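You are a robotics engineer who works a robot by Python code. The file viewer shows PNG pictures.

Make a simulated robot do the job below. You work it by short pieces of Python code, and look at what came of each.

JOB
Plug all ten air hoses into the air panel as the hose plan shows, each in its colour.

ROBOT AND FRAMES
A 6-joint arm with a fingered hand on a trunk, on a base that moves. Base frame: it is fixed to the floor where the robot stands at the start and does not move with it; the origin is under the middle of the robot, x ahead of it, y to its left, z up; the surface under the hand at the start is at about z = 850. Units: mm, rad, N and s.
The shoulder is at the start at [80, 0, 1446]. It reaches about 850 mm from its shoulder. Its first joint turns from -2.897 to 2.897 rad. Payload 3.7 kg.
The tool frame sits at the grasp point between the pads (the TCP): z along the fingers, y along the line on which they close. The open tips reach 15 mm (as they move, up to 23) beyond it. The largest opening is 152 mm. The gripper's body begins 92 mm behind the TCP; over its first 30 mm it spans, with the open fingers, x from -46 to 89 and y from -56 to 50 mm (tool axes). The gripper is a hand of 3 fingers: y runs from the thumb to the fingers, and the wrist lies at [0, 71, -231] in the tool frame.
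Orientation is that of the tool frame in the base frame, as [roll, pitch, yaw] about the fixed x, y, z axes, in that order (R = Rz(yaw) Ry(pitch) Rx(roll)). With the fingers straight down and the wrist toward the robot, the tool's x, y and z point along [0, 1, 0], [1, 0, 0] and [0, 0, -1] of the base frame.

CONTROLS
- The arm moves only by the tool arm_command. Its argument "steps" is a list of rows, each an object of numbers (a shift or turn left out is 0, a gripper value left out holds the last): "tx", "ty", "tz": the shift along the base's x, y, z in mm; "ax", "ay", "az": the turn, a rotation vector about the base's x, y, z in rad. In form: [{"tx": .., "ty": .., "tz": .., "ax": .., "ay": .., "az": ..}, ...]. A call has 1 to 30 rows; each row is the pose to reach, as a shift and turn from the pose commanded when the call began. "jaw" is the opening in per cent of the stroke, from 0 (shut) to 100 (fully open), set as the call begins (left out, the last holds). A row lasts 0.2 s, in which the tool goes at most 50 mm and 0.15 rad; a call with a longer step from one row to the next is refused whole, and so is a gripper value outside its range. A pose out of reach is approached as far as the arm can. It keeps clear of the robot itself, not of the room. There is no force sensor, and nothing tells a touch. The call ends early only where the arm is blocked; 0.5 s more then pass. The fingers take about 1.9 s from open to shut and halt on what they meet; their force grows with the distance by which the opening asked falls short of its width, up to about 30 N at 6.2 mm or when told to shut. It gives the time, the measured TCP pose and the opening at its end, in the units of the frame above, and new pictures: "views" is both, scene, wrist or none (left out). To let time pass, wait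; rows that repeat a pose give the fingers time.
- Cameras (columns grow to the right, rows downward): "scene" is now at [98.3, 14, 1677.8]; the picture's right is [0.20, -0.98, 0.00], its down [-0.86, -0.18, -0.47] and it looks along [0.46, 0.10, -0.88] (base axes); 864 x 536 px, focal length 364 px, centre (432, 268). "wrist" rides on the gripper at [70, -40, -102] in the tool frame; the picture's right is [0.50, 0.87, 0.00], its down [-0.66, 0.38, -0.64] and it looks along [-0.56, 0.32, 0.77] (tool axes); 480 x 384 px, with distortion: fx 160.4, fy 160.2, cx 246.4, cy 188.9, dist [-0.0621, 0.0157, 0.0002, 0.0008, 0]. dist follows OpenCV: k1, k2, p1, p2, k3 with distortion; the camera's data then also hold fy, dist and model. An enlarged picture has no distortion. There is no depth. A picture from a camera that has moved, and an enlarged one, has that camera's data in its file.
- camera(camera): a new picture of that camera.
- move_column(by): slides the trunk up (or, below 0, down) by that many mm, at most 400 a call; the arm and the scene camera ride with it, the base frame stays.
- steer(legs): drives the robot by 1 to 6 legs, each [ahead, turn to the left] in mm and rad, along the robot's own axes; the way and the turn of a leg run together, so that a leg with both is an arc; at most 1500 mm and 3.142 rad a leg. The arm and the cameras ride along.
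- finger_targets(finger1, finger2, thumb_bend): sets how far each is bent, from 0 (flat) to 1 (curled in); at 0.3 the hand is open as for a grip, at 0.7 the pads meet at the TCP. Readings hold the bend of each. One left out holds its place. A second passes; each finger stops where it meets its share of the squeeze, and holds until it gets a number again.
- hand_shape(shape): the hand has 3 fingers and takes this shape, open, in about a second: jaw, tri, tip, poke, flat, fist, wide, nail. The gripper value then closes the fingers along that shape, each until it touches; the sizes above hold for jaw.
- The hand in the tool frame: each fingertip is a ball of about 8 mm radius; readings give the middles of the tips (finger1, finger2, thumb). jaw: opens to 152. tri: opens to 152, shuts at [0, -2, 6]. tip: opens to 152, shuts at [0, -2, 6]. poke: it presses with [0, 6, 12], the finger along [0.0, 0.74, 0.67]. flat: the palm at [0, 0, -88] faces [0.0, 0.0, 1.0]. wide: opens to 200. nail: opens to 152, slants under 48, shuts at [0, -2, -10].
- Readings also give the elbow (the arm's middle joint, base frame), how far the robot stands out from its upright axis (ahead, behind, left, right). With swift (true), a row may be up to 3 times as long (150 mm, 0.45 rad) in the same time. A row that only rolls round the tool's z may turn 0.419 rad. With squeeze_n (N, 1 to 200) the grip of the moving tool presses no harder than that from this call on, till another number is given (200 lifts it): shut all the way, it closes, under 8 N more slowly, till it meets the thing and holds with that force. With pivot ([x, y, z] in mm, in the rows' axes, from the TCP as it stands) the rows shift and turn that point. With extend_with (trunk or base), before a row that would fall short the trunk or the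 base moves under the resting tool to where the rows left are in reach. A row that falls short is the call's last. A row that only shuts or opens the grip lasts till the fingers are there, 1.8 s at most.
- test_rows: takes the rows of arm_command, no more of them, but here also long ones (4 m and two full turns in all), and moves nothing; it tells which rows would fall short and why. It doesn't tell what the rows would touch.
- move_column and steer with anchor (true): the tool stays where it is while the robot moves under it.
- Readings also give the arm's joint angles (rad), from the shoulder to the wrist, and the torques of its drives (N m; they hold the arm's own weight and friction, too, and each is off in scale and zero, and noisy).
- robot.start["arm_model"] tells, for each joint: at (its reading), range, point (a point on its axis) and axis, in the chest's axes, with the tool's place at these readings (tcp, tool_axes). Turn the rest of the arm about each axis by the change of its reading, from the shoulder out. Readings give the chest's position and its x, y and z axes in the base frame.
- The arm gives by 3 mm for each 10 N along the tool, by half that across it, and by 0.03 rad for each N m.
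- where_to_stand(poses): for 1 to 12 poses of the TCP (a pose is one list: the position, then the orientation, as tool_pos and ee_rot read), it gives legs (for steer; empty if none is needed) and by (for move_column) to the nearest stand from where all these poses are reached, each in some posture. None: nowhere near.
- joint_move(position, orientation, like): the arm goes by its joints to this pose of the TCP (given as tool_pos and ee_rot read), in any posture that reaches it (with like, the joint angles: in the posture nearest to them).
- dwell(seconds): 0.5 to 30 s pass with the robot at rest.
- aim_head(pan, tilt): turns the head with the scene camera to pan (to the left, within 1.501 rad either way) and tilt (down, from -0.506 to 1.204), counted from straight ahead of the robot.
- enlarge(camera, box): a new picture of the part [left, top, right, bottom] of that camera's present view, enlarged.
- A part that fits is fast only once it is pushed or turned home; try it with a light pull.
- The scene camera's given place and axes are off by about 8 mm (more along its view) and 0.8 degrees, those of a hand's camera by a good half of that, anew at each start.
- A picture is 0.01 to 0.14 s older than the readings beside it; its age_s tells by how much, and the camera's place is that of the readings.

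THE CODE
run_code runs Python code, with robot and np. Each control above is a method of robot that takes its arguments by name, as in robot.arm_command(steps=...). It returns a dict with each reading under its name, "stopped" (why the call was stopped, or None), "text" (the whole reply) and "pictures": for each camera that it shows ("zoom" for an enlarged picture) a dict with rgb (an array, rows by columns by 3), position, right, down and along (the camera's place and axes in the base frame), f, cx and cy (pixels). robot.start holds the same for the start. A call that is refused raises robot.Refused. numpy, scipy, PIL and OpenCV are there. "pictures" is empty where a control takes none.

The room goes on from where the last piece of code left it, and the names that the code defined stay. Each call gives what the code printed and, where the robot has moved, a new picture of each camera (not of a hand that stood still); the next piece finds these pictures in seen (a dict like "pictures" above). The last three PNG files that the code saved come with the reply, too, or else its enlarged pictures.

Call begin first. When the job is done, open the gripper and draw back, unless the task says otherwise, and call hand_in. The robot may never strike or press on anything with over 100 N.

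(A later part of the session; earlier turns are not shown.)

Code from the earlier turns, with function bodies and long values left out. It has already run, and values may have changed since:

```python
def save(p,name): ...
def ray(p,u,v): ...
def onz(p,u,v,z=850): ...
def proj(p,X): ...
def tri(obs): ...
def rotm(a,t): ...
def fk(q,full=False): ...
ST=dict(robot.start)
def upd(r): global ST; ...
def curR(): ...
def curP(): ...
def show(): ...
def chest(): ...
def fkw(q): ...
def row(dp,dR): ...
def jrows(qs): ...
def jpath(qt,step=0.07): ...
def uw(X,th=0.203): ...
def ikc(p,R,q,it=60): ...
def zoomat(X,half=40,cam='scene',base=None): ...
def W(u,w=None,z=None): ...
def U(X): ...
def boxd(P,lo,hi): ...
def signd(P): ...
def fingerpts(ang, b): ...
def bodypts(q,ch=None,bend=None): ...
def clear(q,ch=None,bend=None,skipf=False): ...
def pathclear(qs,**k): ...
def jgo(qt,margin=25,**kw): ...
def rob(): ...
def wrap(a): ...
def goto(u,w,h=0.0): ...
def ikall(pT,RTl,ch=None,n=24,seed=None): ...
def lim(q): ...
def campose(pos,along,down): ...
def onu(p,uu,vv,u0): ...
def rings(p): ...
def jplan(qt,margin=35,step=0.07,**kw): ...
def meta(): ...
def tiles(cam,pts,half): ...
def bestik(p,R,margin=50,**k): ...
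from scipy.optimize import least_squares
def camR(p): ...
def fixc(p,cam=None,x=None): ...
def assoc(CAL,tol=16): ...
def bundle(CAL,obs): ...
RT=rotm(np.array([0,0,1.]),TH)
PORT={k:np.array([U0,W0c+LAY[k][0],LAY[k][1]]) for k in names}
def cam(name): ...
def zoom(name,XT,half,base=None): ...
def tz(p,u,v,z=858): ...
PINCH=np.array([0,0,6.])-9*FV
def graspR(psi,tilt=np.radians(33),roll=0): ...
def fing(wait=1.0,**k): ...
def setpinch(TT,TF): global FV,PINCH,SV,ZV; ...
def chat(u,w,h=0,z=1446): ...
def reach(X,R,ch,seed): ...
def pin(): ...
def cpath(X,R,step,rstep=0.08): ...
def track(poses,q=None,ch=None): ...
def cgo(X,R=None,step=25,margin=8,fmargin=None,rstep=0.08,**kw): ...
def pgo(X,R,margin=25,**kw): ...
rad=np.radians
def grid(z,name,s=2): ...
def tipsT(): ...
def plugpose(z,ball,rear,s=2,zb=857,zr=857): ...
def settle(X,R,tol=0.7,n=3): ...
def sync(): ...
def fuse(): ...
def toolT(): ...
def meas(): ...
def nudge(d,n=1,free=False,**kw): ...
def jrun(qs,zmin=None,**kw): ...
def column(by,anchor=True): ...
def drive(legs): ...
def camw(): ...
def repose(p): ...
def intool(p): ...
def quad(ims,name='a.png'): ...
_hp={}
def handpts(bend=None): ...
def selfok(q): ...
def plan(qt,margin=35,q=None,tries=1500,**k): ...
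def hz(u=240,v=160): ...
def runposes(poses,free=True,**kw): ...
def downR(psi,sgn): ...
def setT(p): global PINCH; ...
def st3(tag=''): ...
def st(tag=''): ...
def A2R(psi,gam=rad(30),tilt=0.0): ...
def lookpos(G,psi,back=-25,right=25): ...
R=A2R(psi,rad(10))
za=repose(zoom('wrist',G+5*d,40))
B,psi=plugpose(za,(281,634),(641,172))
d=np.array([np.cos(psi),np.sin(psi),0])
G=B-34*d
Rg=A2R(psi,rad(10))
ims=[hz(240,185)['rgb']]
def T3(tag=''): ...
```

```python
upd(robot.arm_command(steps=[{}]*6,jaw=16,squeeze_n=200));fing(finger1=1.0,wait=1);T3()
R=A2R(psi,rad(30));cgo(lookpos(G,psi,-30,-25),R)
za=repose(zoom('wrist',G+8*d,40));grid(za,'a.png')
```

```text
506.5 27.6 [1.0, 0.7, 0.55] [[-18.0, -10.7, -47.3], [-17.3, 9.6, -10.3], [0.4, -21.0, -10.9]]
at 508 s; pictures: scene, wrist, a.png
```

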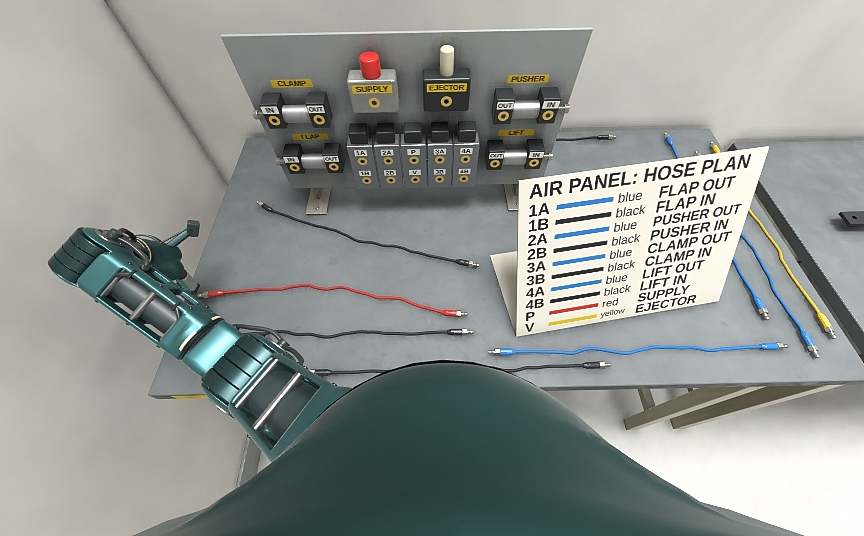

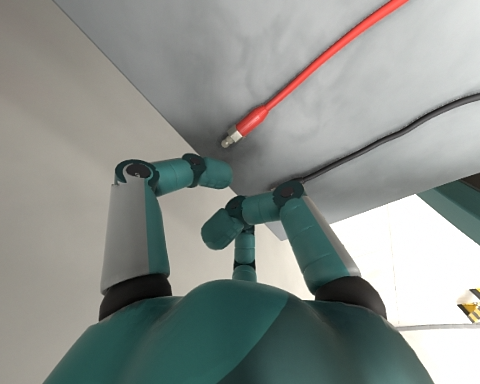

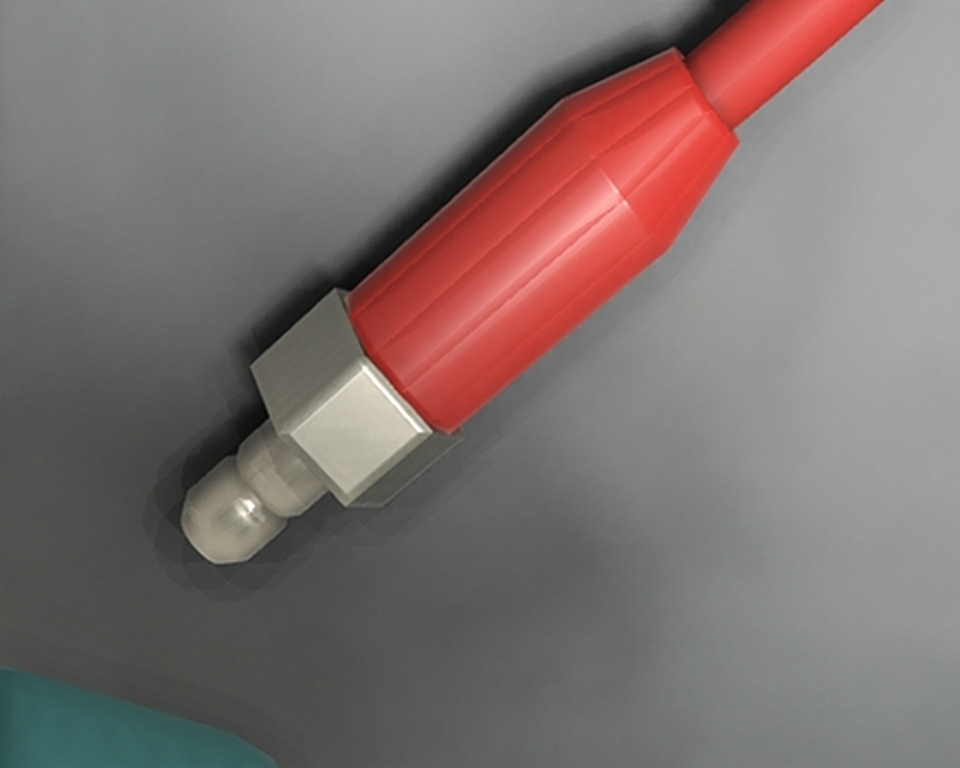

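```python
B,psi=plugpose(za,(234,510),(710,95))
d=np.array([np.cos(psi),np.sin(psi),0]);G=B-35*d;G[2]=858;Rg=A2R(psi,rad(30),rad(8))
cgo(G+[0,0,25],Rg);cgo(G+[0,0,4],Rg,step=7,fmargin=-8);nudge([0,0,-4.5],2);st3();ims=[hz(225,190)['rgb']]
upd(robot.arm_command(steps=[{'tz':0.01}],jaw=0,squeeze_n=15));T3();ims.append(hz(225,190)['rgb'])
fing(finger1=1.0);st3();ims.append(hz(225,190)['rgb'])
nudge([0,0,16],2);st3();ims.append(hz(225,190)['rgb'])
quad(ims)
```

```text
ball [398.6 659.6 857. ] len 47.1 psi 96.6
 open 27.2 [1.0, 0.7, 0.55] [-18.  -10.7 -47.3 -17.3   9.6 -10.3   0.1 -19.8  -9.7] z [896.2 858.1 857.4] meas [402.  625.2 858.1] 12.97
 511.6 5.3 [0.83, 0.71, 0.59] [[-5.0, -3.6, -19.0], [-13.9, 7.9, -9.0], [0.2, -13.9, -9.2]]
 open 1.1 [0.85, 0.72, 0.6] [ -7.8  -4.8 -19.8 -13.6   7.7  -9.   -0.4 -12.7  -8.6] z [867.3 856.5 855.9] meas [402.2 625.2 861.6] 9.5
 open 0.7 [0.84, 0.72, 0.6] [ -7.8  -4.8 -19.8 -13.6   7.7  -9.   -0.4 -12.7  -8.6] z [883.3 872.5 871.9] meas [402.9 624.8 873.6] 15.17
at 514 s; pictures: scene, wrist, a.png
```

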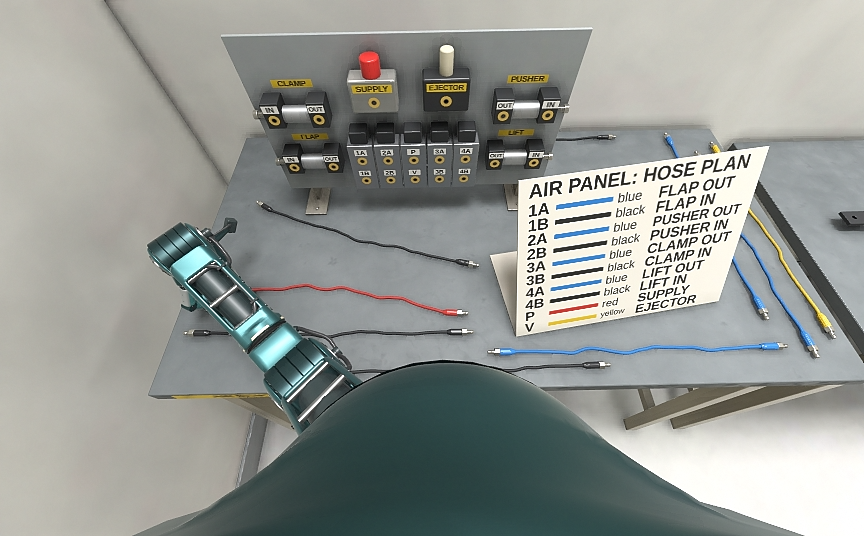

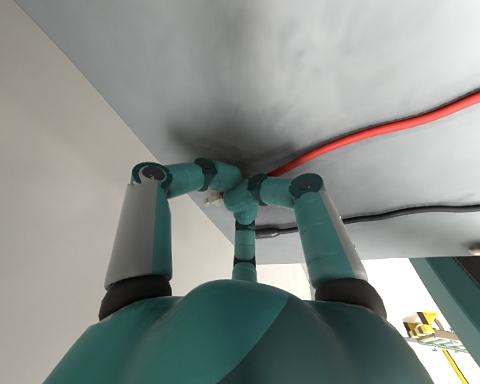

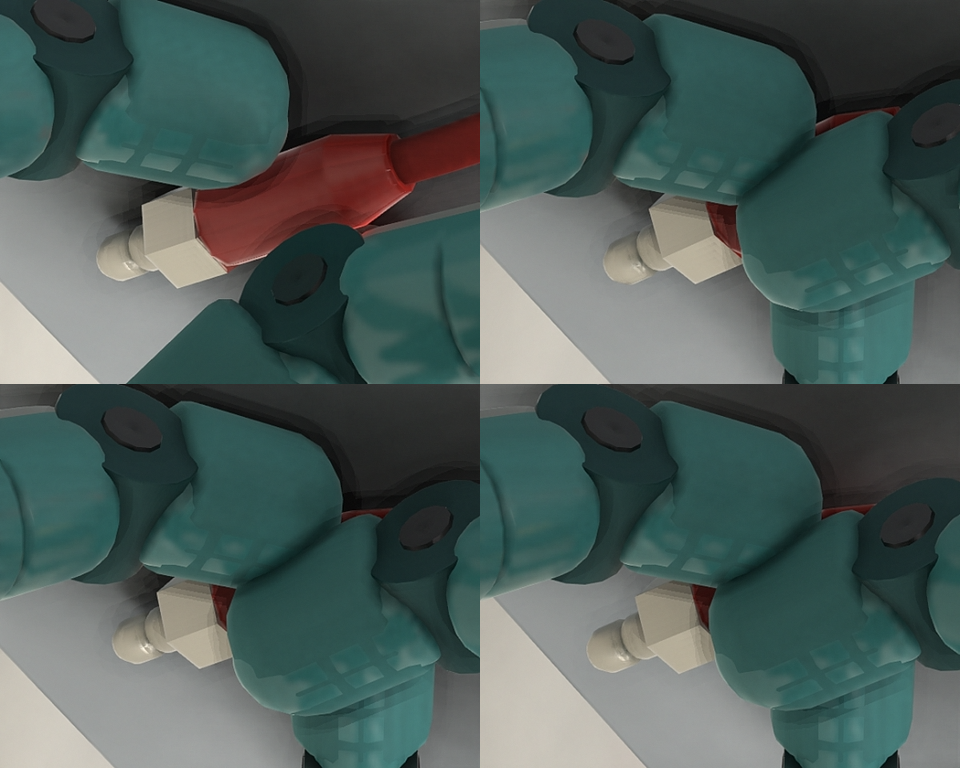

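```python
ims=[]
fing(finger1=1.0);st3();ims.append(hz(225,190)['rgb'])
nudge([0,-10,40],4);st3();ims.append(hz(225,190)['rgb'])
nudge([0,-40,80],6);st3();ims.append(hz(225,190)['rgb'])
upd(robot.dwell(seconds=6));st3();ims.append(hz(225,190)['rgb'])
quad(ims)
```

```text
open 20.8 [0.96, 0.72, 0.6] [-20.4 -10.6 -39.2 -14.1   8.3  -8.9   0.4 -12.2  -9.8] z [904.5 872.4 873. ] meas [403.2 625.1 873.3] 14.36
 open 20.8 [0.96, 0.72, 0.6] [-20.4 -10.6 -39.2 -14.1   8.3  -8.9   0.4 -12.2  -9.8] z [944.5 912.4 913. ] meas [402.1 614.  912. ] 14.84
 open 20.8 [0.96, 0.72, 0.6] [-20.4 -10.6 -39.2 -14.1   8.3  -8.9   0.7 -12.1 -10.2] z [1024.5  992.4  993.3] meas [402.8 574.5 992.5] 14.71
 open 20.8 [0.96, 0.72, 0.6] [-20.4 -10.6 -39.2 -14.1   8.3  -8.9   0.7 -12.1 -10.2] z [1024.5  992.4  993.3] meas [402.7 574.7 992. ] 14.47
at 525 s; pictures: scene, wrist, a.png
```

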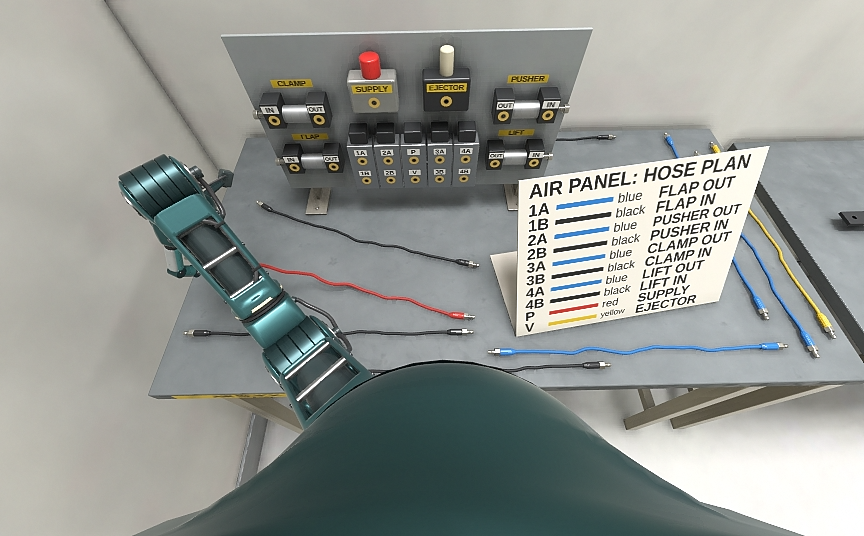

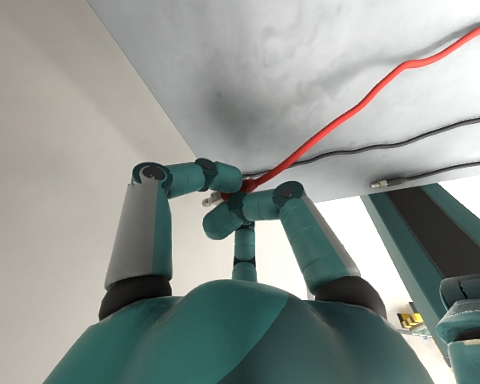

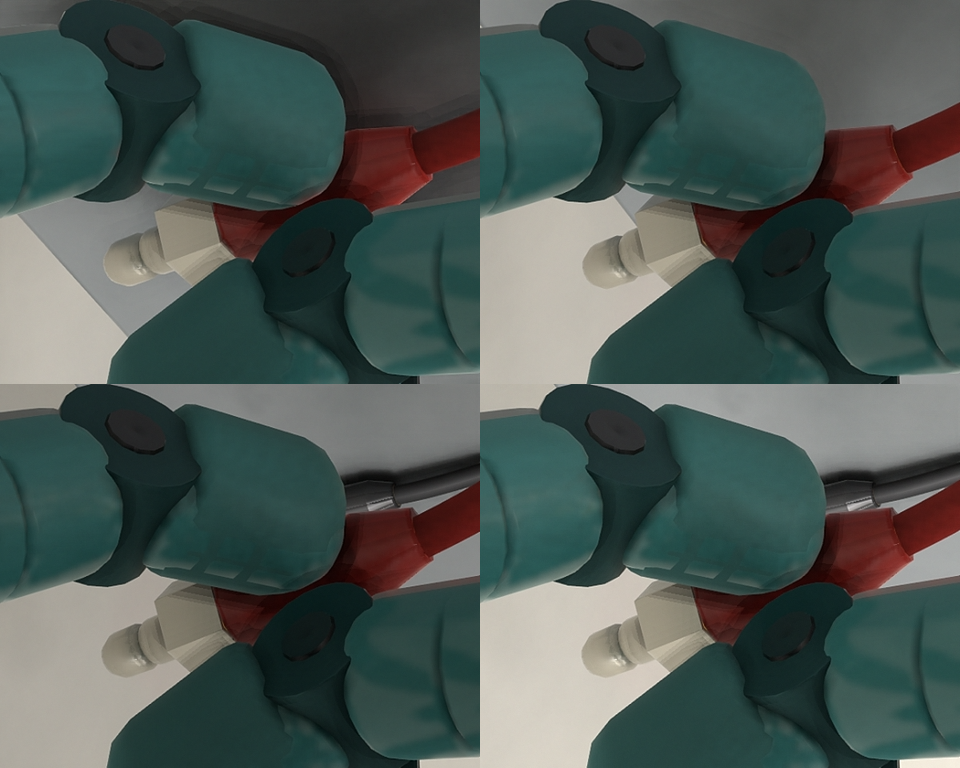

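```python
zs=zoom('scene',pin()[0]+[0,-60,0],110);save(zs,'b.png')
cgo([400,622,880],step=20,fmargin=0);cgo([400,622,861],step=8,fmargin=-8)
upd(robot.arm_command(steps=[{}]*4,jaw=18));nudge([0,0,60],4,free=True);T3()
upd(robot.arm_command(steps=[{}]*3,jaw=16,squeeze_n=200));fing(finger1=1.0,wait=1)
c,C=chest()
G=np.array([468,120,858.]);psi=rad(-105)
for dz in (0,90,150,200):
    R=A2R(psi,rad(30),rad(8));ch=(c+[0,0,dz],C)
    for q in ikall(G-R@PINCH,R,ch): print(dz,q.round(2),round(lim(q),2),clear(q,ch,skipf=True))
    for n in ('1B','FLAP IN','CLAMP IN','SUPPLY','PUSHER IN','LIFT IN'):
        R=A2R(0,rad(30),rad(10))
        for q in ikall(PORT[n]-[27,0,0]-R@PINCH,R,ch): print('   ',n,q.round(2),round(lim(q),2),clear(q,ch,skipf=True))
```

```text
531.4 28.0 [0.68, 0.69, 0.55] [[19.5, 10.9, -8.5], [-19.3, 10.4, -9.6], [-0.2, -21.8, -9.4]]
    1B [-0.39  0.85  0.    1.21 -0.77 -1.72 -1.9 ] 0.29 (1.3, 'parts', 37)
    FLAP IN [-0.61  1.21  0.    0.57 -0.8  -1.67 -1.56] 0.34 (1.3, 'parts', 37)
    CLAMP IN [-0.61  1.38  0.    0.61 -0.83 -1.81 -1.71] 0.2 (1.3, 'parts', 37)
    SUPPLY [-0.31  1.14  0.    1.34 -0.81 -1.98 -2.26] 0.03 (10.7, 'parts', 37)
    PUSHER IN [ 0.3   1.06  0.    1.38 -0.42 -1.73 -2.56] 0.28 (1.3, 'parts', 37)
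    LIFT IN [ 0.3   0.86  0.    1.36 -0.41 -1.52 -2.47] 0.49 (-4.4, 'sign', 7)
    1B [-0.39  0.78  0.    1.01 -0.76 -1.52 -1.72] 0.49 (1.3, 'parts', 37)
    CLAMP IN [-0.61  1.23  0.    0.61 -0.8  -1.71 -1.6 ] 0.3 (1.3, 'parts', 37)
    SUPPLY [-0.31  0.95  0.    1.37 -0.77 -1.87 -2.14] 0.14 (10.7, 'parts', 37)
    PUSHER IN [ 0.3   0.89  0.    1.38 -0.41 -1.56 -2.49] 0.44 (1.3, 'parts', 37)
    LIFT IN [ 0.3   0.74  0.    1.24 -0.43 -1.3  -2.37] 0.64 (1.3, 'parts', 37)
    1B [-0.39  0.79  0.    0.76 -0.78 -1.35 -1.55] 0.66 (1.3, 'parts', 37)
    CLAMP IN [-0.61  1.21  0.    0.43 -0.79 -1.56 -1.45] 0.39 (1.3, 'parts', 37)
    SUPPLY [-0.31  0.85  0.    1.34 -0.75 -1.77 -2.04] 0.24 (10.7, 'parts', 37)
    PUSHER IN [ 0.3   0.8   0.    1.32 -0.42 -1.43 -2.43] 0.58 (1.3, 'parts', 37)
    LIFT IN [ 0.3   0.7   0.    1.08 -0.46 -1.12 -2.28] 0.72 (1.3, 'parts', 37)
    SUPPLY [-0.31  0.78  0.    1.28 -0.74 -1.67 -1.95] 0.34 (10.7, 'parts', 37)
    PUSHER IN [ 0.3   0.74  0.    1.24 -0.43 -1.3  -2.37] 0.64 (1.3, 'parts', 37)
    LIFT IN [ 0.3   0.71  0.    0.88 -0.51 -0.95 -2.17] 0.83 (1.3, 'parts', 37)
    LIFT IN [0.3  0.71 0.   0.88 2.63 0.95 0.97] 0.01 (1.3, 'parts', 37)
at 534 s; pictures: scene, wrist, b.png
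```

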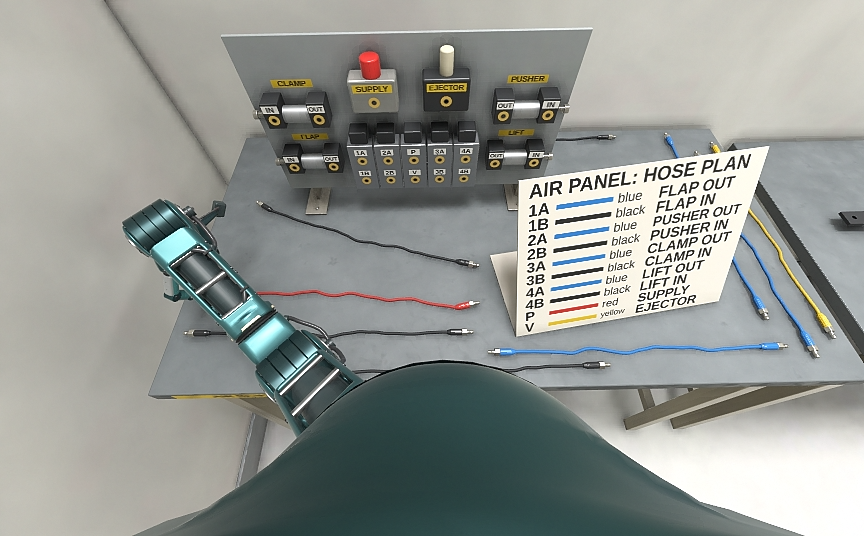

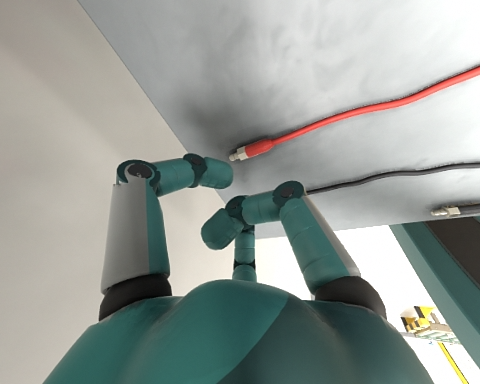

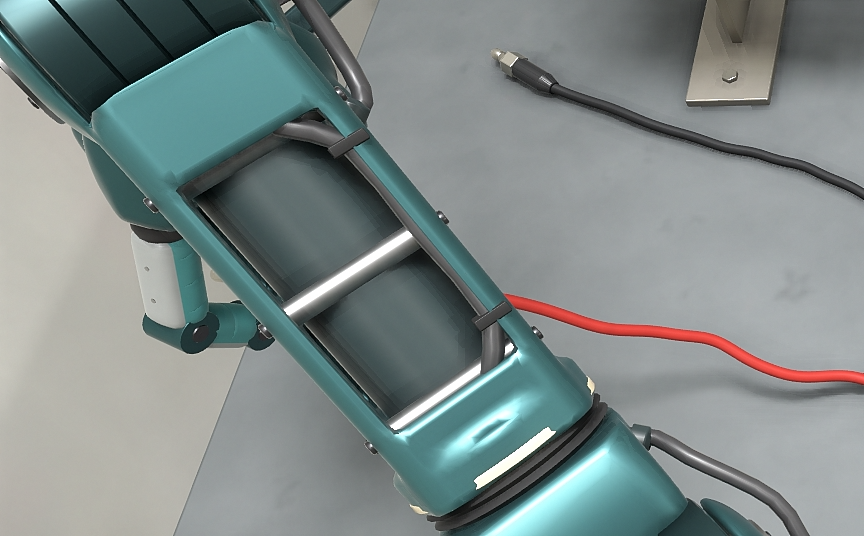

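```python
def fingerpts(ang,b,tip=None):
    tb=[0.3,0.6,0.7,0.8,1.0];d=np.array([np.cos(ang),np.sin(ang)])
    T=(np.interp(b,tb,[84,28,8,-8,-22]),np.interp(b,tb,[6,6,6,-9,-46]))
    dip=(np.interp(b,tb,[72,39,22,10,-10]),np.interp(b,tb,[-10,-6,-4,-9,-30]))
    pip=(np.interp(b,tb,[58,52,42,33,20]),np.interp(b,tb,[-36,-30,-28,-27,-30]))
    if tip is not None:
        T=(float(np.dot(tip[:2],d)),tip[2])
        if T[1]<-5 and T[0]>3: dip=(T[0]+19,T[1]-3);pip=(T[0]+42,T[1]-24)   # nail shape
    out=[]
    for A,B,ra,rb in (((33,-88),pip,12,10),(pip,dip,10,9),(dip,T,9,8)):
        for s in (0.33,0.66,1):
            r=A[0]+(B[0]-A[0])*s;z=A[1]+(B[1]-A[1])*s;out.append([r*d[0],r*d[1],z,ra+(rb-ra)*s])
    return out
def _handpts(bend=None):
    H=[]
    for i,a in enumerate((np.pi/6,5*np.pi/6,-np.pi/2)): H+=fingerpts(a,ST['bend'][i],np.array(ST['fingertips'][i]))
    H+=[[0,-3,-125,47],[0,-30,-108,26],[25,18,-108,28],[-25,18,-108,28],[0,8,-152,42],[0,28,-180,36],[0,50,-205,38],[74,-43,-110,20],[55,-32,-115,14]]
    return np.array(H,float)
_hp.clear()
SEEDS=[np.array([0,0.7,0,1.2,a,-1.4,b]) for a,b in ((-0.6,-2),(0.6,2),(0.5,0.3),(-0.5,-0.5))]
def solve(X,R,ch,margin=5):
    c,C=ch;p=C.T@(W(X-R@PINCH)-c);best=None
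    for s in SEEDS:
        s=s.copy();s[0]=-np.arctan2(p[1],p[0]-80);q,e=ikc(p,C.T@RT@R,s,40)
        if e<0.5 and q[5]<-0.2:
            m=min(lim(q),q[3]-0.25,q[1]+0.3);cl=clear(q,ch,skipf=True)[0]
            if cl>margin and selfok(q) and (best is None or m>best[0]): best=(m,q,cl)
    return best
def stands(poses,us=(-50,30,110),ws=None,zs=(1280,1350,1420,1475),hs=(0,),margin=5,top=6):
    ws=ws or (rob()[1],);out=[]
    for u in us:
      for w in ws:
        for h in hs:
          for z in zs:
            ch=chat(u,w,h,z);m=9;qs=[]
            for X,R in poses:
                b=solve(np.array(X,float),R,ch,margin)
                if b is None: m=-1;break
                m=min(m,b[0]);qs.append(b[1])
            if m>0: out.append((round(m,2),u,round(w),h,z,qs[0].round(2)))
    out.sort(key=lambda a:-a[0])
    for o in out[:top]: print(o)
    return out
R=A2R(psi,rad(30),rad(8))
stands([(G,R),(G+[0,0,50],R)],us=(30,110,170));
print();stands([(G,R),(G+[0,0,50],R)],us=(30,110),ws=(300,));
```

```text
at 534 s; pictures: none, as the robot has not moved
```

```python
TP=rad(8)
s=cam('scene');Bq=tz(s,186,333,857);Rq=tz(s,207,332,857);print(Bq,Rq)
psi=rad(90);d=np.array([0,1.,0]);G=Bq-35*d
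def look(G,psi,**k):
    R=A2R(psi,rad(30),TP);X=lookpos(G,psi,-30,-25)
    try: cgo(X,R,**k)
    except AssertionError as e: print('cart:',e);pgo(X,R)
    d=np.array([np.cos(psi),np.sin(psi),0]);z=repose(zoom('wrist',G+10*d,40));grid(z,'a.png');return z
za=look(G,psi);show()
```

```text
[320.114 661.784 857.   ] [321.234 621.503 857.   ]
{'time': 535.7, 'tool_pos': [166.6, 696.4, 894.1], 'ee_rot': [-3.065, 0.12, -0.845], 'opening': 28.0, 'bend': [1.0, 0.7, 0.55], 'joint angles': [-1.089, 0.579, 0.0, 1.557, -0.302, -1.414, -2.604], 'robot x, y, heading': [-86.9, 167.8, 0.19], 'chest position': [-90.1, 168.0, 1270.7], 'stopped': None}
at 536 s; pictures: scene, wrist, a.png
```

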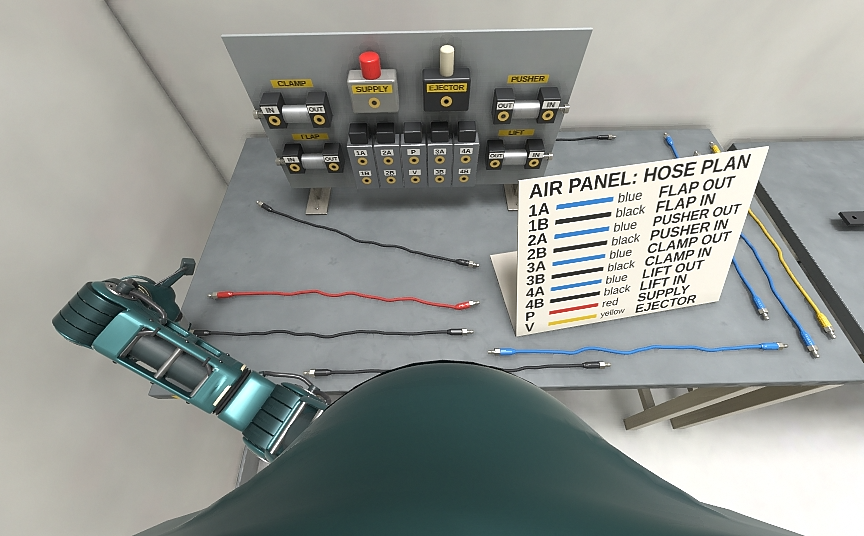

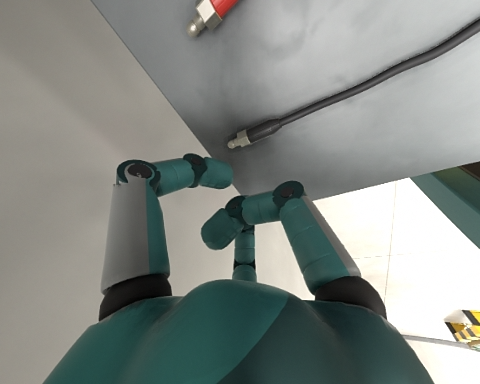

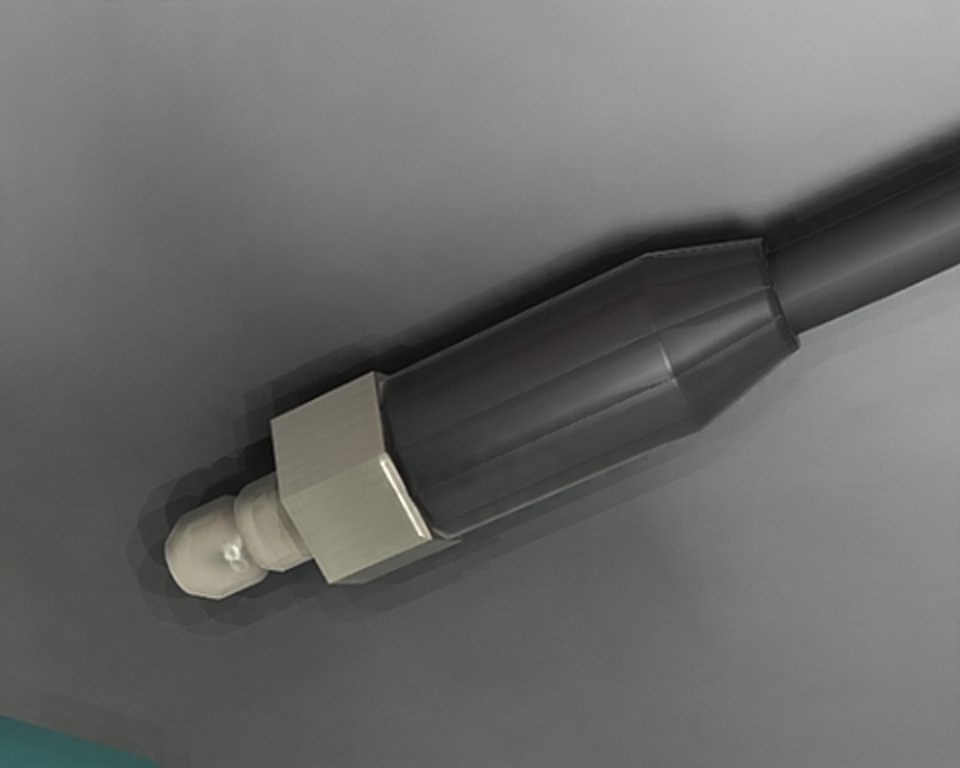

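```python
def Dp(): t=np.array(ST['fingertips']);return np.linalg.norm(t[1]-t[2]).round(1)
def grab(B,psi,gs=37,sq=30,tilt=None,z=858,rows=1):
    d=np.array([np.cos(psi),np.sin(psi),0]);G=B-gs*d;G[2]=z;Rg=A2R(psi,rad(30),TP if tilt is None else tilt)
    cgo(G+[0,0,25],Rg);cgo(G+[0,0,4],Rg,step=7,fmargin=-8);nudge([0,0,-4.5],2);ims=[hz(225,190)['rgb']]
    upd(robot.arm_command(steps=[{'tz':0.01}]*rows,jaw=0,squeeze_n=sq));T3(Dp())
    upd(robot.finger_targets(finger1=1.0));ims.append(hz(225,190)['rgb'])
    nudge([0,0,14],2);T3(Dp())
    for i in range(3):
        fing(finger1=1.0,wait=0)
        if ST['bend'][0]>0.97: break
    T3(Dp());ims.append(hz(225,190)['rgb']);return ims
B,psi=plugpose(za,(217,547),(781,292))
TP=rad(10);ims=grab(B,psi)
nudge([0,0,40],4);ims.append(hz(225,190)['rgb']);T3(Dp());quad(ims)
```

```text
ball [315.3 660.3 857. ] len 47.6 psi 88.6
26.3 538.8 5.5 [0.83, 0.71, 0.59] [[-5.6, -3.0, -18.6], [-13.9, 7.7, -8.8], [0.9, -14.0, -9.4]]
22.4 540.6 25.8 [1.0, 0.73, 0.94] [[-17.9, -10.2, -47.3], [-12.9, 7.0, -11.5], [-0.2, -11.4, -11.4]]
22.4 541.5 25.8 [1.0, 0.73, 0.94] [[-17.9, -10.2, -47.3], [-12.9, 7.0, -11.5], [-0.2, -11.4, -11.4]]
22.4 542.7 25.8 [1.0, 0.73, 0.94] [[-17.9, -10.2, -47.3], [-12.9, 7.0, -11.5], [-0.2, -11.4, -11.4]]
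at 543 s; pictures: scene, wrist, a.png
```

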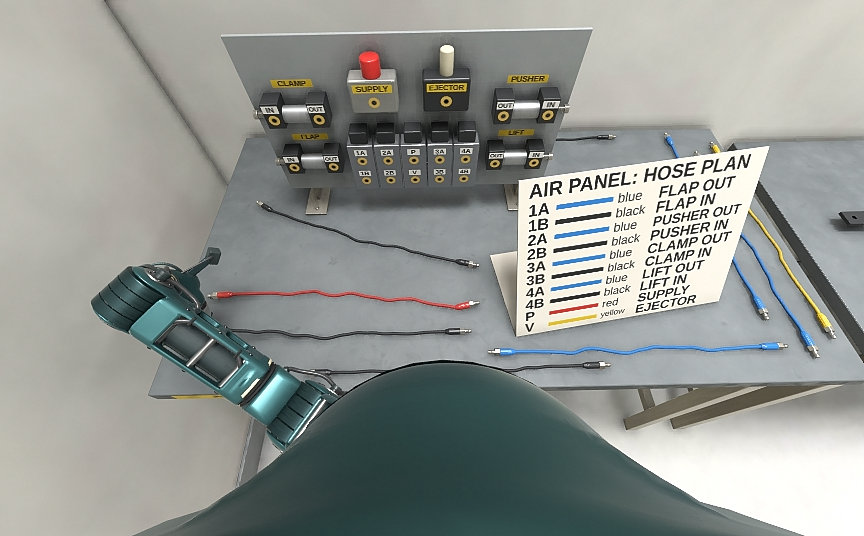

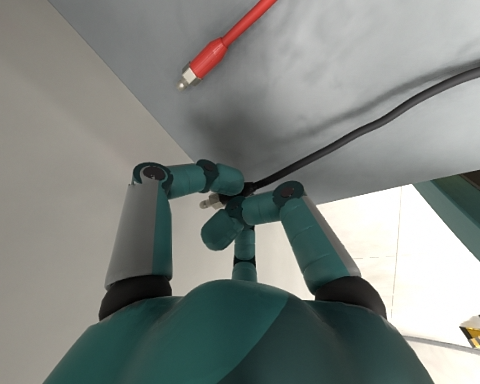

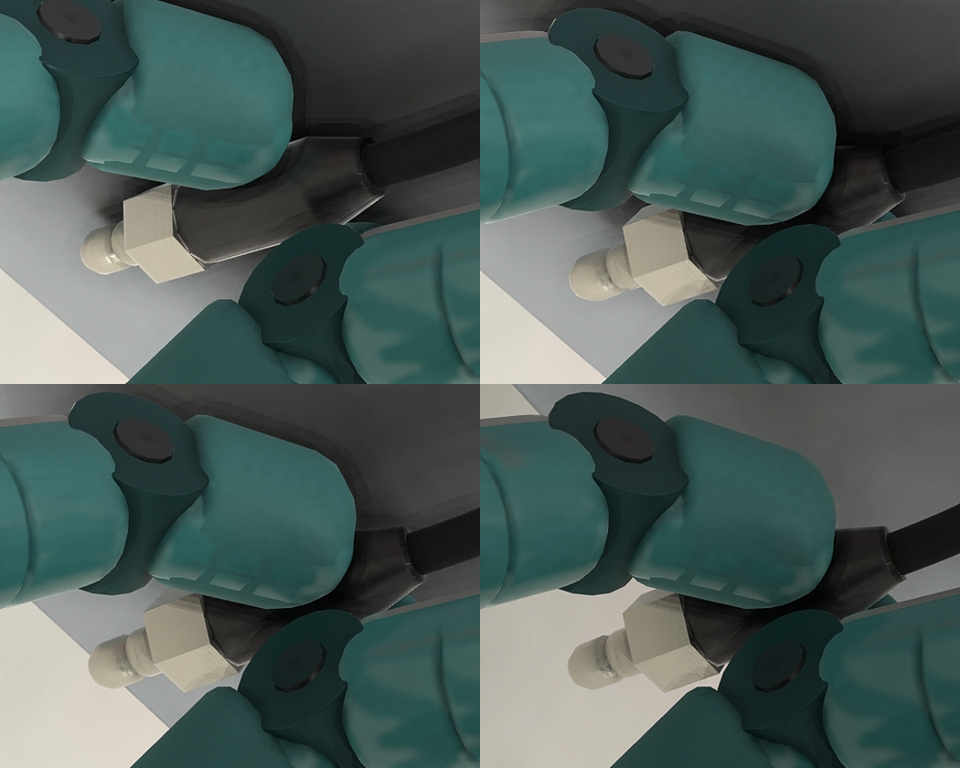

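```python
cgo([320,560,1050],step=20)
column(170,anchor=False);show()
zs=zoom('scene',pin()[0]+[0,-150,-100],220);T3(Dp());save(hz(225,190),'a.png');save(zs,'b.png')
```

```text
{'time': 547.4, 'tool_pos': [207.5, 606.3, 1206.1], 'ee_rot': [-3.052, 0.154, -0.873], 'opening': 25.8, 'bend': [1.0, 0.73, 0.94], 'joint angles': [-0.913, 0.695, 0.0, 2.046, -0.195, -1.95, -2.822], 'robot x, y, heading': [-86.9, 167.8, 0.19], 'chest position': [-90.3, 166.3, 1441.4], 'stopped': None}
22.4 547.4 25.8 [1.0, 0.73, 0.94] [[-17.9, -10.2, -47.3], [-12.9, 7.0, -11.5], [-0.2, -11.4, -11.4]]
at 547 s; pictures: scene, wrist, a.png, b.png
```

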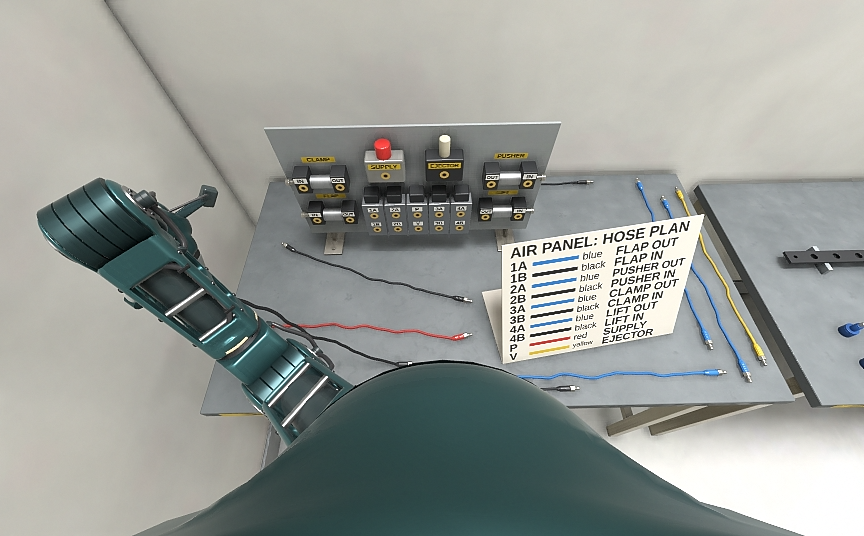

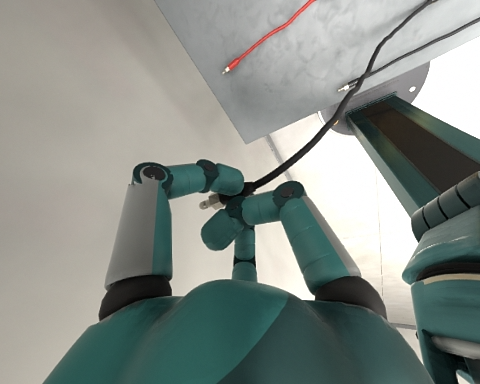

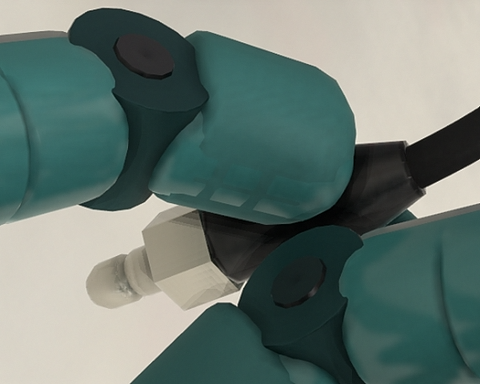

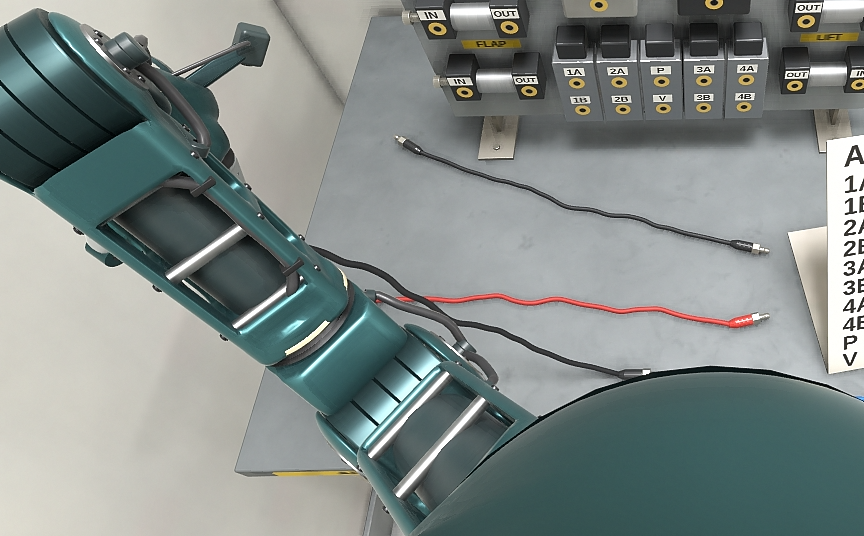

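```python
def HR(psi,pitch=0,roll=0,tilt=None):
    psi,pitch,roll=rad(psi),rad(pitch),rad(roll);d=np.array([np.cos(psi),np.sin(psi),0]);l=np.array([-d[1],d[0],0])
    return rotm(l,-pitch)@rotm(d,roll)@A2R(psi,rad(30),TP if tilt is None else tilt)
cgo([340,520,1330],HR(60,30),step=20,rstep=0.06);show()
cgo([420,450,1400],HR(0,45),step=20,rstep=0.06);show()
upd(robot.aim_head(pan=0.45,tilt=0.95));s=cam('scene');Wh=repose(cam('wrist'))
save(hz(225,190),'a.png')
```

```text
{'time': 550.4, 'tool_pos': [235.0, 576.2, 1321.8], 'ee_rot': [-2.747, 0.587, -1.259], 'opening': 25.8, 'bend': [1.0, 0.73, 0.94], 'joint angles': [-0.895, 0.742, 0.0, 2.438, -0.503, -1.997, -2.519], 'robot x, y, heading': [-86.9, 167.8, 0.19], 'chest position': [-90.3, 166.1, 1441.5], 'stopped': None}
{'time': 554.4, 'tool_pos': [328.5, 521.7, 1387.8], 'ee_rot': [-2.519, 0.787, -2.157], 'opening': 25.8, 'bend': [1.0, 0.73, 0.94], 'joint angles': [-1.051, 0.867, 0.0, 2.03, -1.6, -1.759, -2.089], 'robot x, y, heading': [-86.9, 167.8, 0.19], 'chest position': [-90.2, 166.3, 1441.5], 'stopped': None}
at 556 s; pictures: scene, wrist, a.png
```

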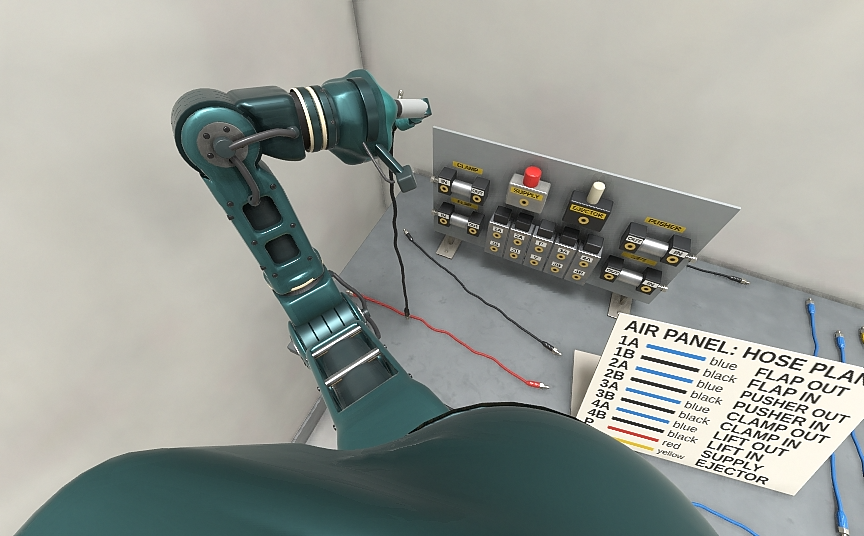

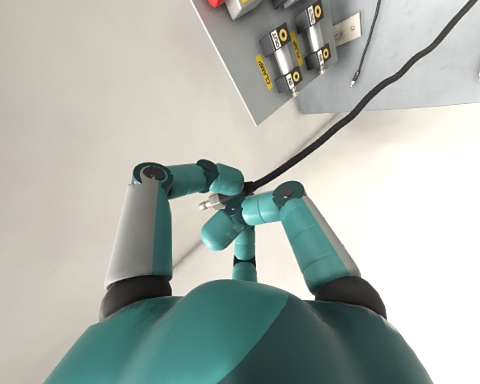

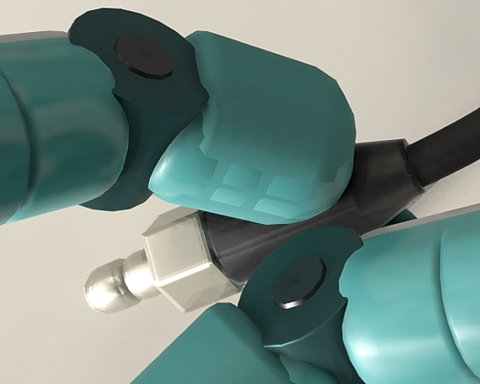

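```python
zs=zoom('scene',pin()[0]+[10,0,15],40);save(zs,'a.png')
zw=hz(225,190);grid(zw,'b.png')
zf=zoom('scene',[385,455,900],72);save(zf,'c.png')
print(tz(s,406,316,880),tz(s,406,316,920))
```

```text
[388.388 459.439 880.   ] [371.053 447.286 920.   ]
at 558 s; pictures: a.png, b.png, c.png
```

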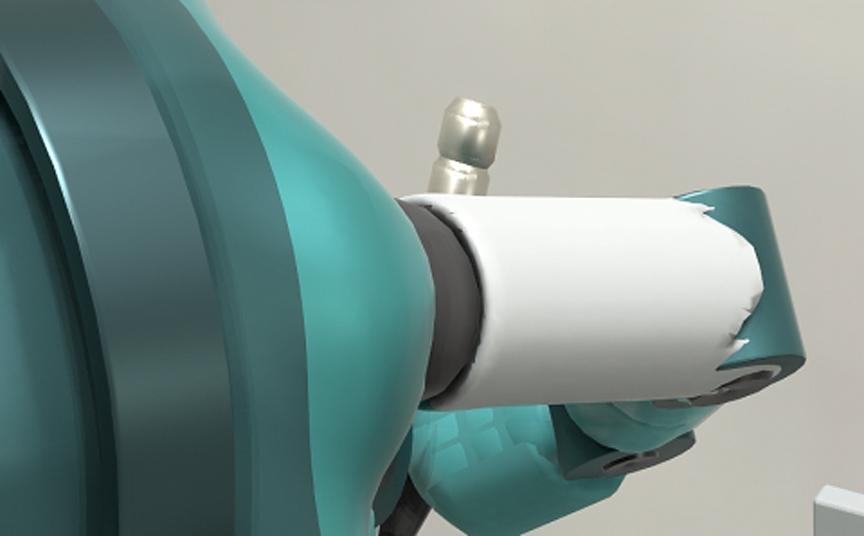

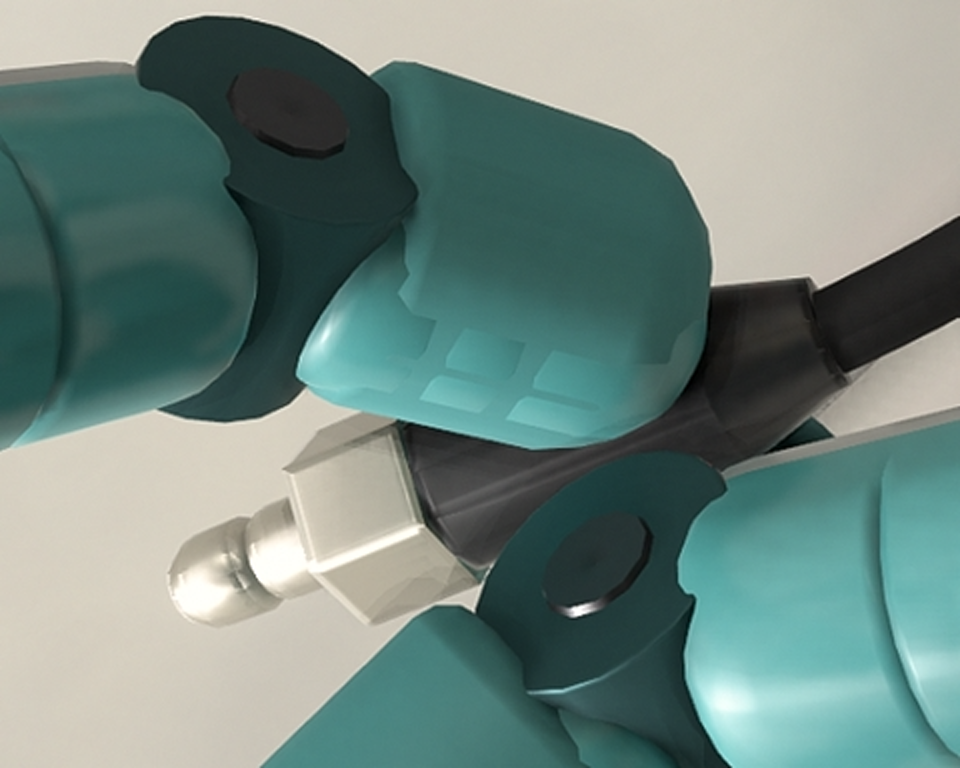

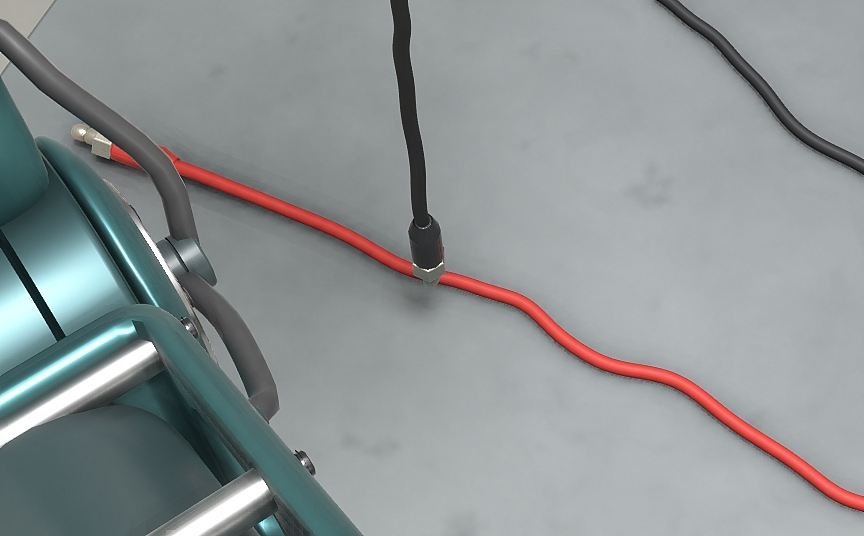

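```python
LPL=47.6
def inhand(z,ball,rear,s=2,lat=0.0):
    zt=intool(z);o,db=ray(zt,ball[0]/s,ball[1]/s);_,dr=ray(zt,rear[0]/s,rear[1]/s)
    t=np.array(ST['fingertips']);M=(t[1]+t[2])/2;S=t[1]-t[2];S/=np.linalg.norm(S)
    def f(x):
        Bp=o+db*x[0];Rp=o+dr*x[1];a=(Bp-Rp);L=np.linalg.norm(a);a/=L;Q=Rp+a*((M-Rp)@a)
        return [L-LPL,(Q-M)@S-lat]
    x=least_squares(f,[175,130]).x;Bp=o+db*x[0];Rp=o+dr*x[1];a=(Bp-Rp)/np.linalg.norm(Bp-Rp);Q=Rp+a*((M-Rp)@a)
    print('ball',Bp.round(1),'yaw',np.degrees(np.arctan2(-a[1],-a[0])).round(1),'tilt',np.degrees(np.arcsin(a[2])).round(1),'pinch behind ball',((Bp-M)@a).round(1),'off',(Q-M).round(1))
    return Bp,a
Bh,ah=inhand(zw,(222,570),(830,328))
X,e=tri([(zw,111,285),(zs,469,133)]);P,R=toolT();print(R.T@(U(X)-P),e)
print('ball radius depth', 8.3*zw['f']/ (np.hypot(232-200,518-622)/2))
```

```text
ball [-34.6 -21.9  -9.6] yaw 35.1 tilt -4.4 pinch behind ball 34.0 off [-0.3 -0.2  4.5]
[-34.464 -21.711  -9.757] [0.2, 0.2]
ball radius depth 144.86815956660809
at 558 s; pictures: none, as the robot has not moved
```

```python
print(inhand(zw,(260,520),(842,306)))
def chk(X,R,step=20):
    qs=track(cpath(np.array(X,float),R,step,0.06));return pathclear(qs),qs[-1].round(2)
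print(chk([490,630,1400],HR(20,40)))
cgo([490,630,1400],HR(20,40),step=15);upd(robot.dwell(seconds=2))
cgo([490,620,1365],HR(20,40),step=10)
cgo([490,520,1280],HR(10,35),step=12)
s=cam('scene');save(s,'a.png')
cgo([490,400,1120],HR(0,20),step=15)
upd(robot.aim_head(pan=0.2,tilt=1.0))
```

```text
ball [-34.4 -20.2  -3.7] yaw 33.0 tilt 1.2 pinch behind ball 33.4 off [0.1 0.1 7. ]
(array([-34.432, -20.238,  -3.704]), array([-0.839, -0.544,  0.022]))
((115.8, 'wallL', 21), array([-1.04,  1.12,  0.  ,  1.35, -1.2 , -1.6 , -1.75]))
at 571 s; pictures: scene, wrist, a.png
```

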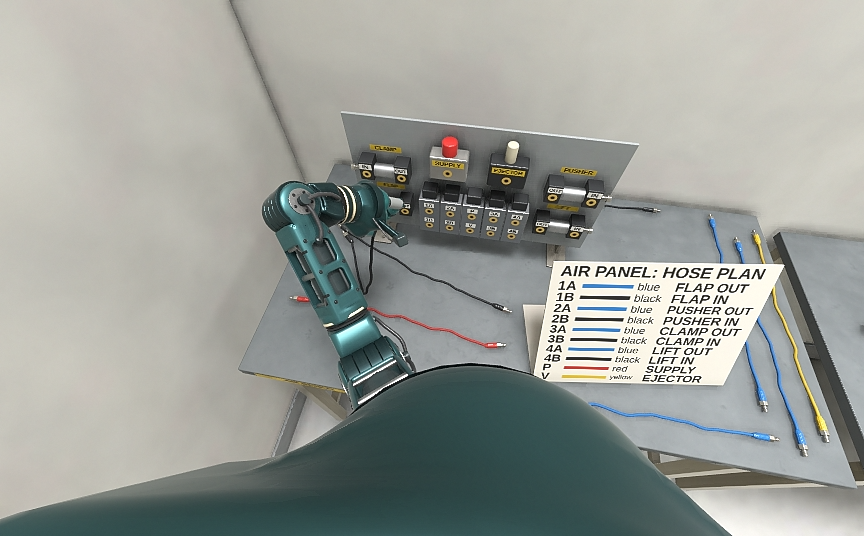

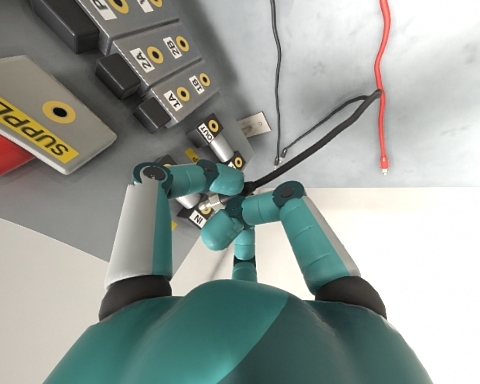

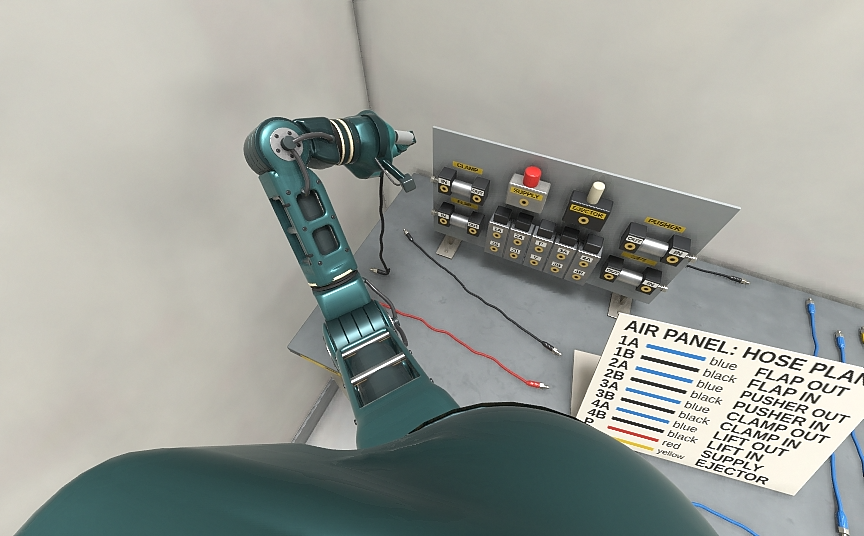

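```python
cgo([470,330,1000],HR(0,6),step=20);cgo([470,330,885],step=20);cgo([470,330,866],step=6,fmargin=-5)
ims=[hz(225,190)['rgb']]
for i in range(5):
    nudge([0,0,-2]);st3(pin()[0][2].round(1))
    if i in (2,4): ims.append(hz(225,190)['rgb'])
nudge([0,0,30],5);zw=hz(225,190);ims.append(zw['rgb']);T3(Dp());quad(ims);grid(zw,'b.png')
```

```text
864.1 open 25.8 [1.0, 0.73, 0.94] [-17.9 -10.2 -47.3 -12.9   7.  -11.5  -0.2 -11.4 -11.4] z [903.7 865.8 865.2] meas [470.7 329.3 865.6] 10.38
862.1 open 25.8 [1.0, 0.73, 0.94] [-17.9 -10.2 -47.3 -12.9   7.  -11.5  -0.2 -11.4 -11.4] z [901.7 863.8 863.2] meas [469.3 329.2 863.4] 10.55
860.1 open 25.8 [1.0, 0.73, 0.94] [-17.9 -10.2 -47.3 -12.9   7.  -11.5  -0.2 -11.4 -11.4] z [899.7 861.8 861.2] meas [470.6 329.9 861.6] 10.65
858.1 open 25.8 [1.0, 0.73, 0.94] [-17.9 -10.2 -47.3 -12.9   7.  -11.5  -0.2 -11.4 -11.4] z [897.7 859.8 859.2] meas [470.8 328.9 859.6] 9.96
856.1 open 25.7 [1.0, 0.73, 0.94] [-17.9 -10.2 -47.3 -12.9   7.  -11.5  -0.4 -11.  -12.1] z [895.7 857.8 857.8] meas [470.9 328.9 859.1] 8.5
22.2 579.7 25.8 [1.0, 0.73, 0.94] [[-17.9, -10.2, -47.3], [-12.9, 7.0, -11.5], [-0.5, -11.4, -10.9]]
at 580 s; pictures: scene, wrist, a.png, b.png
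```

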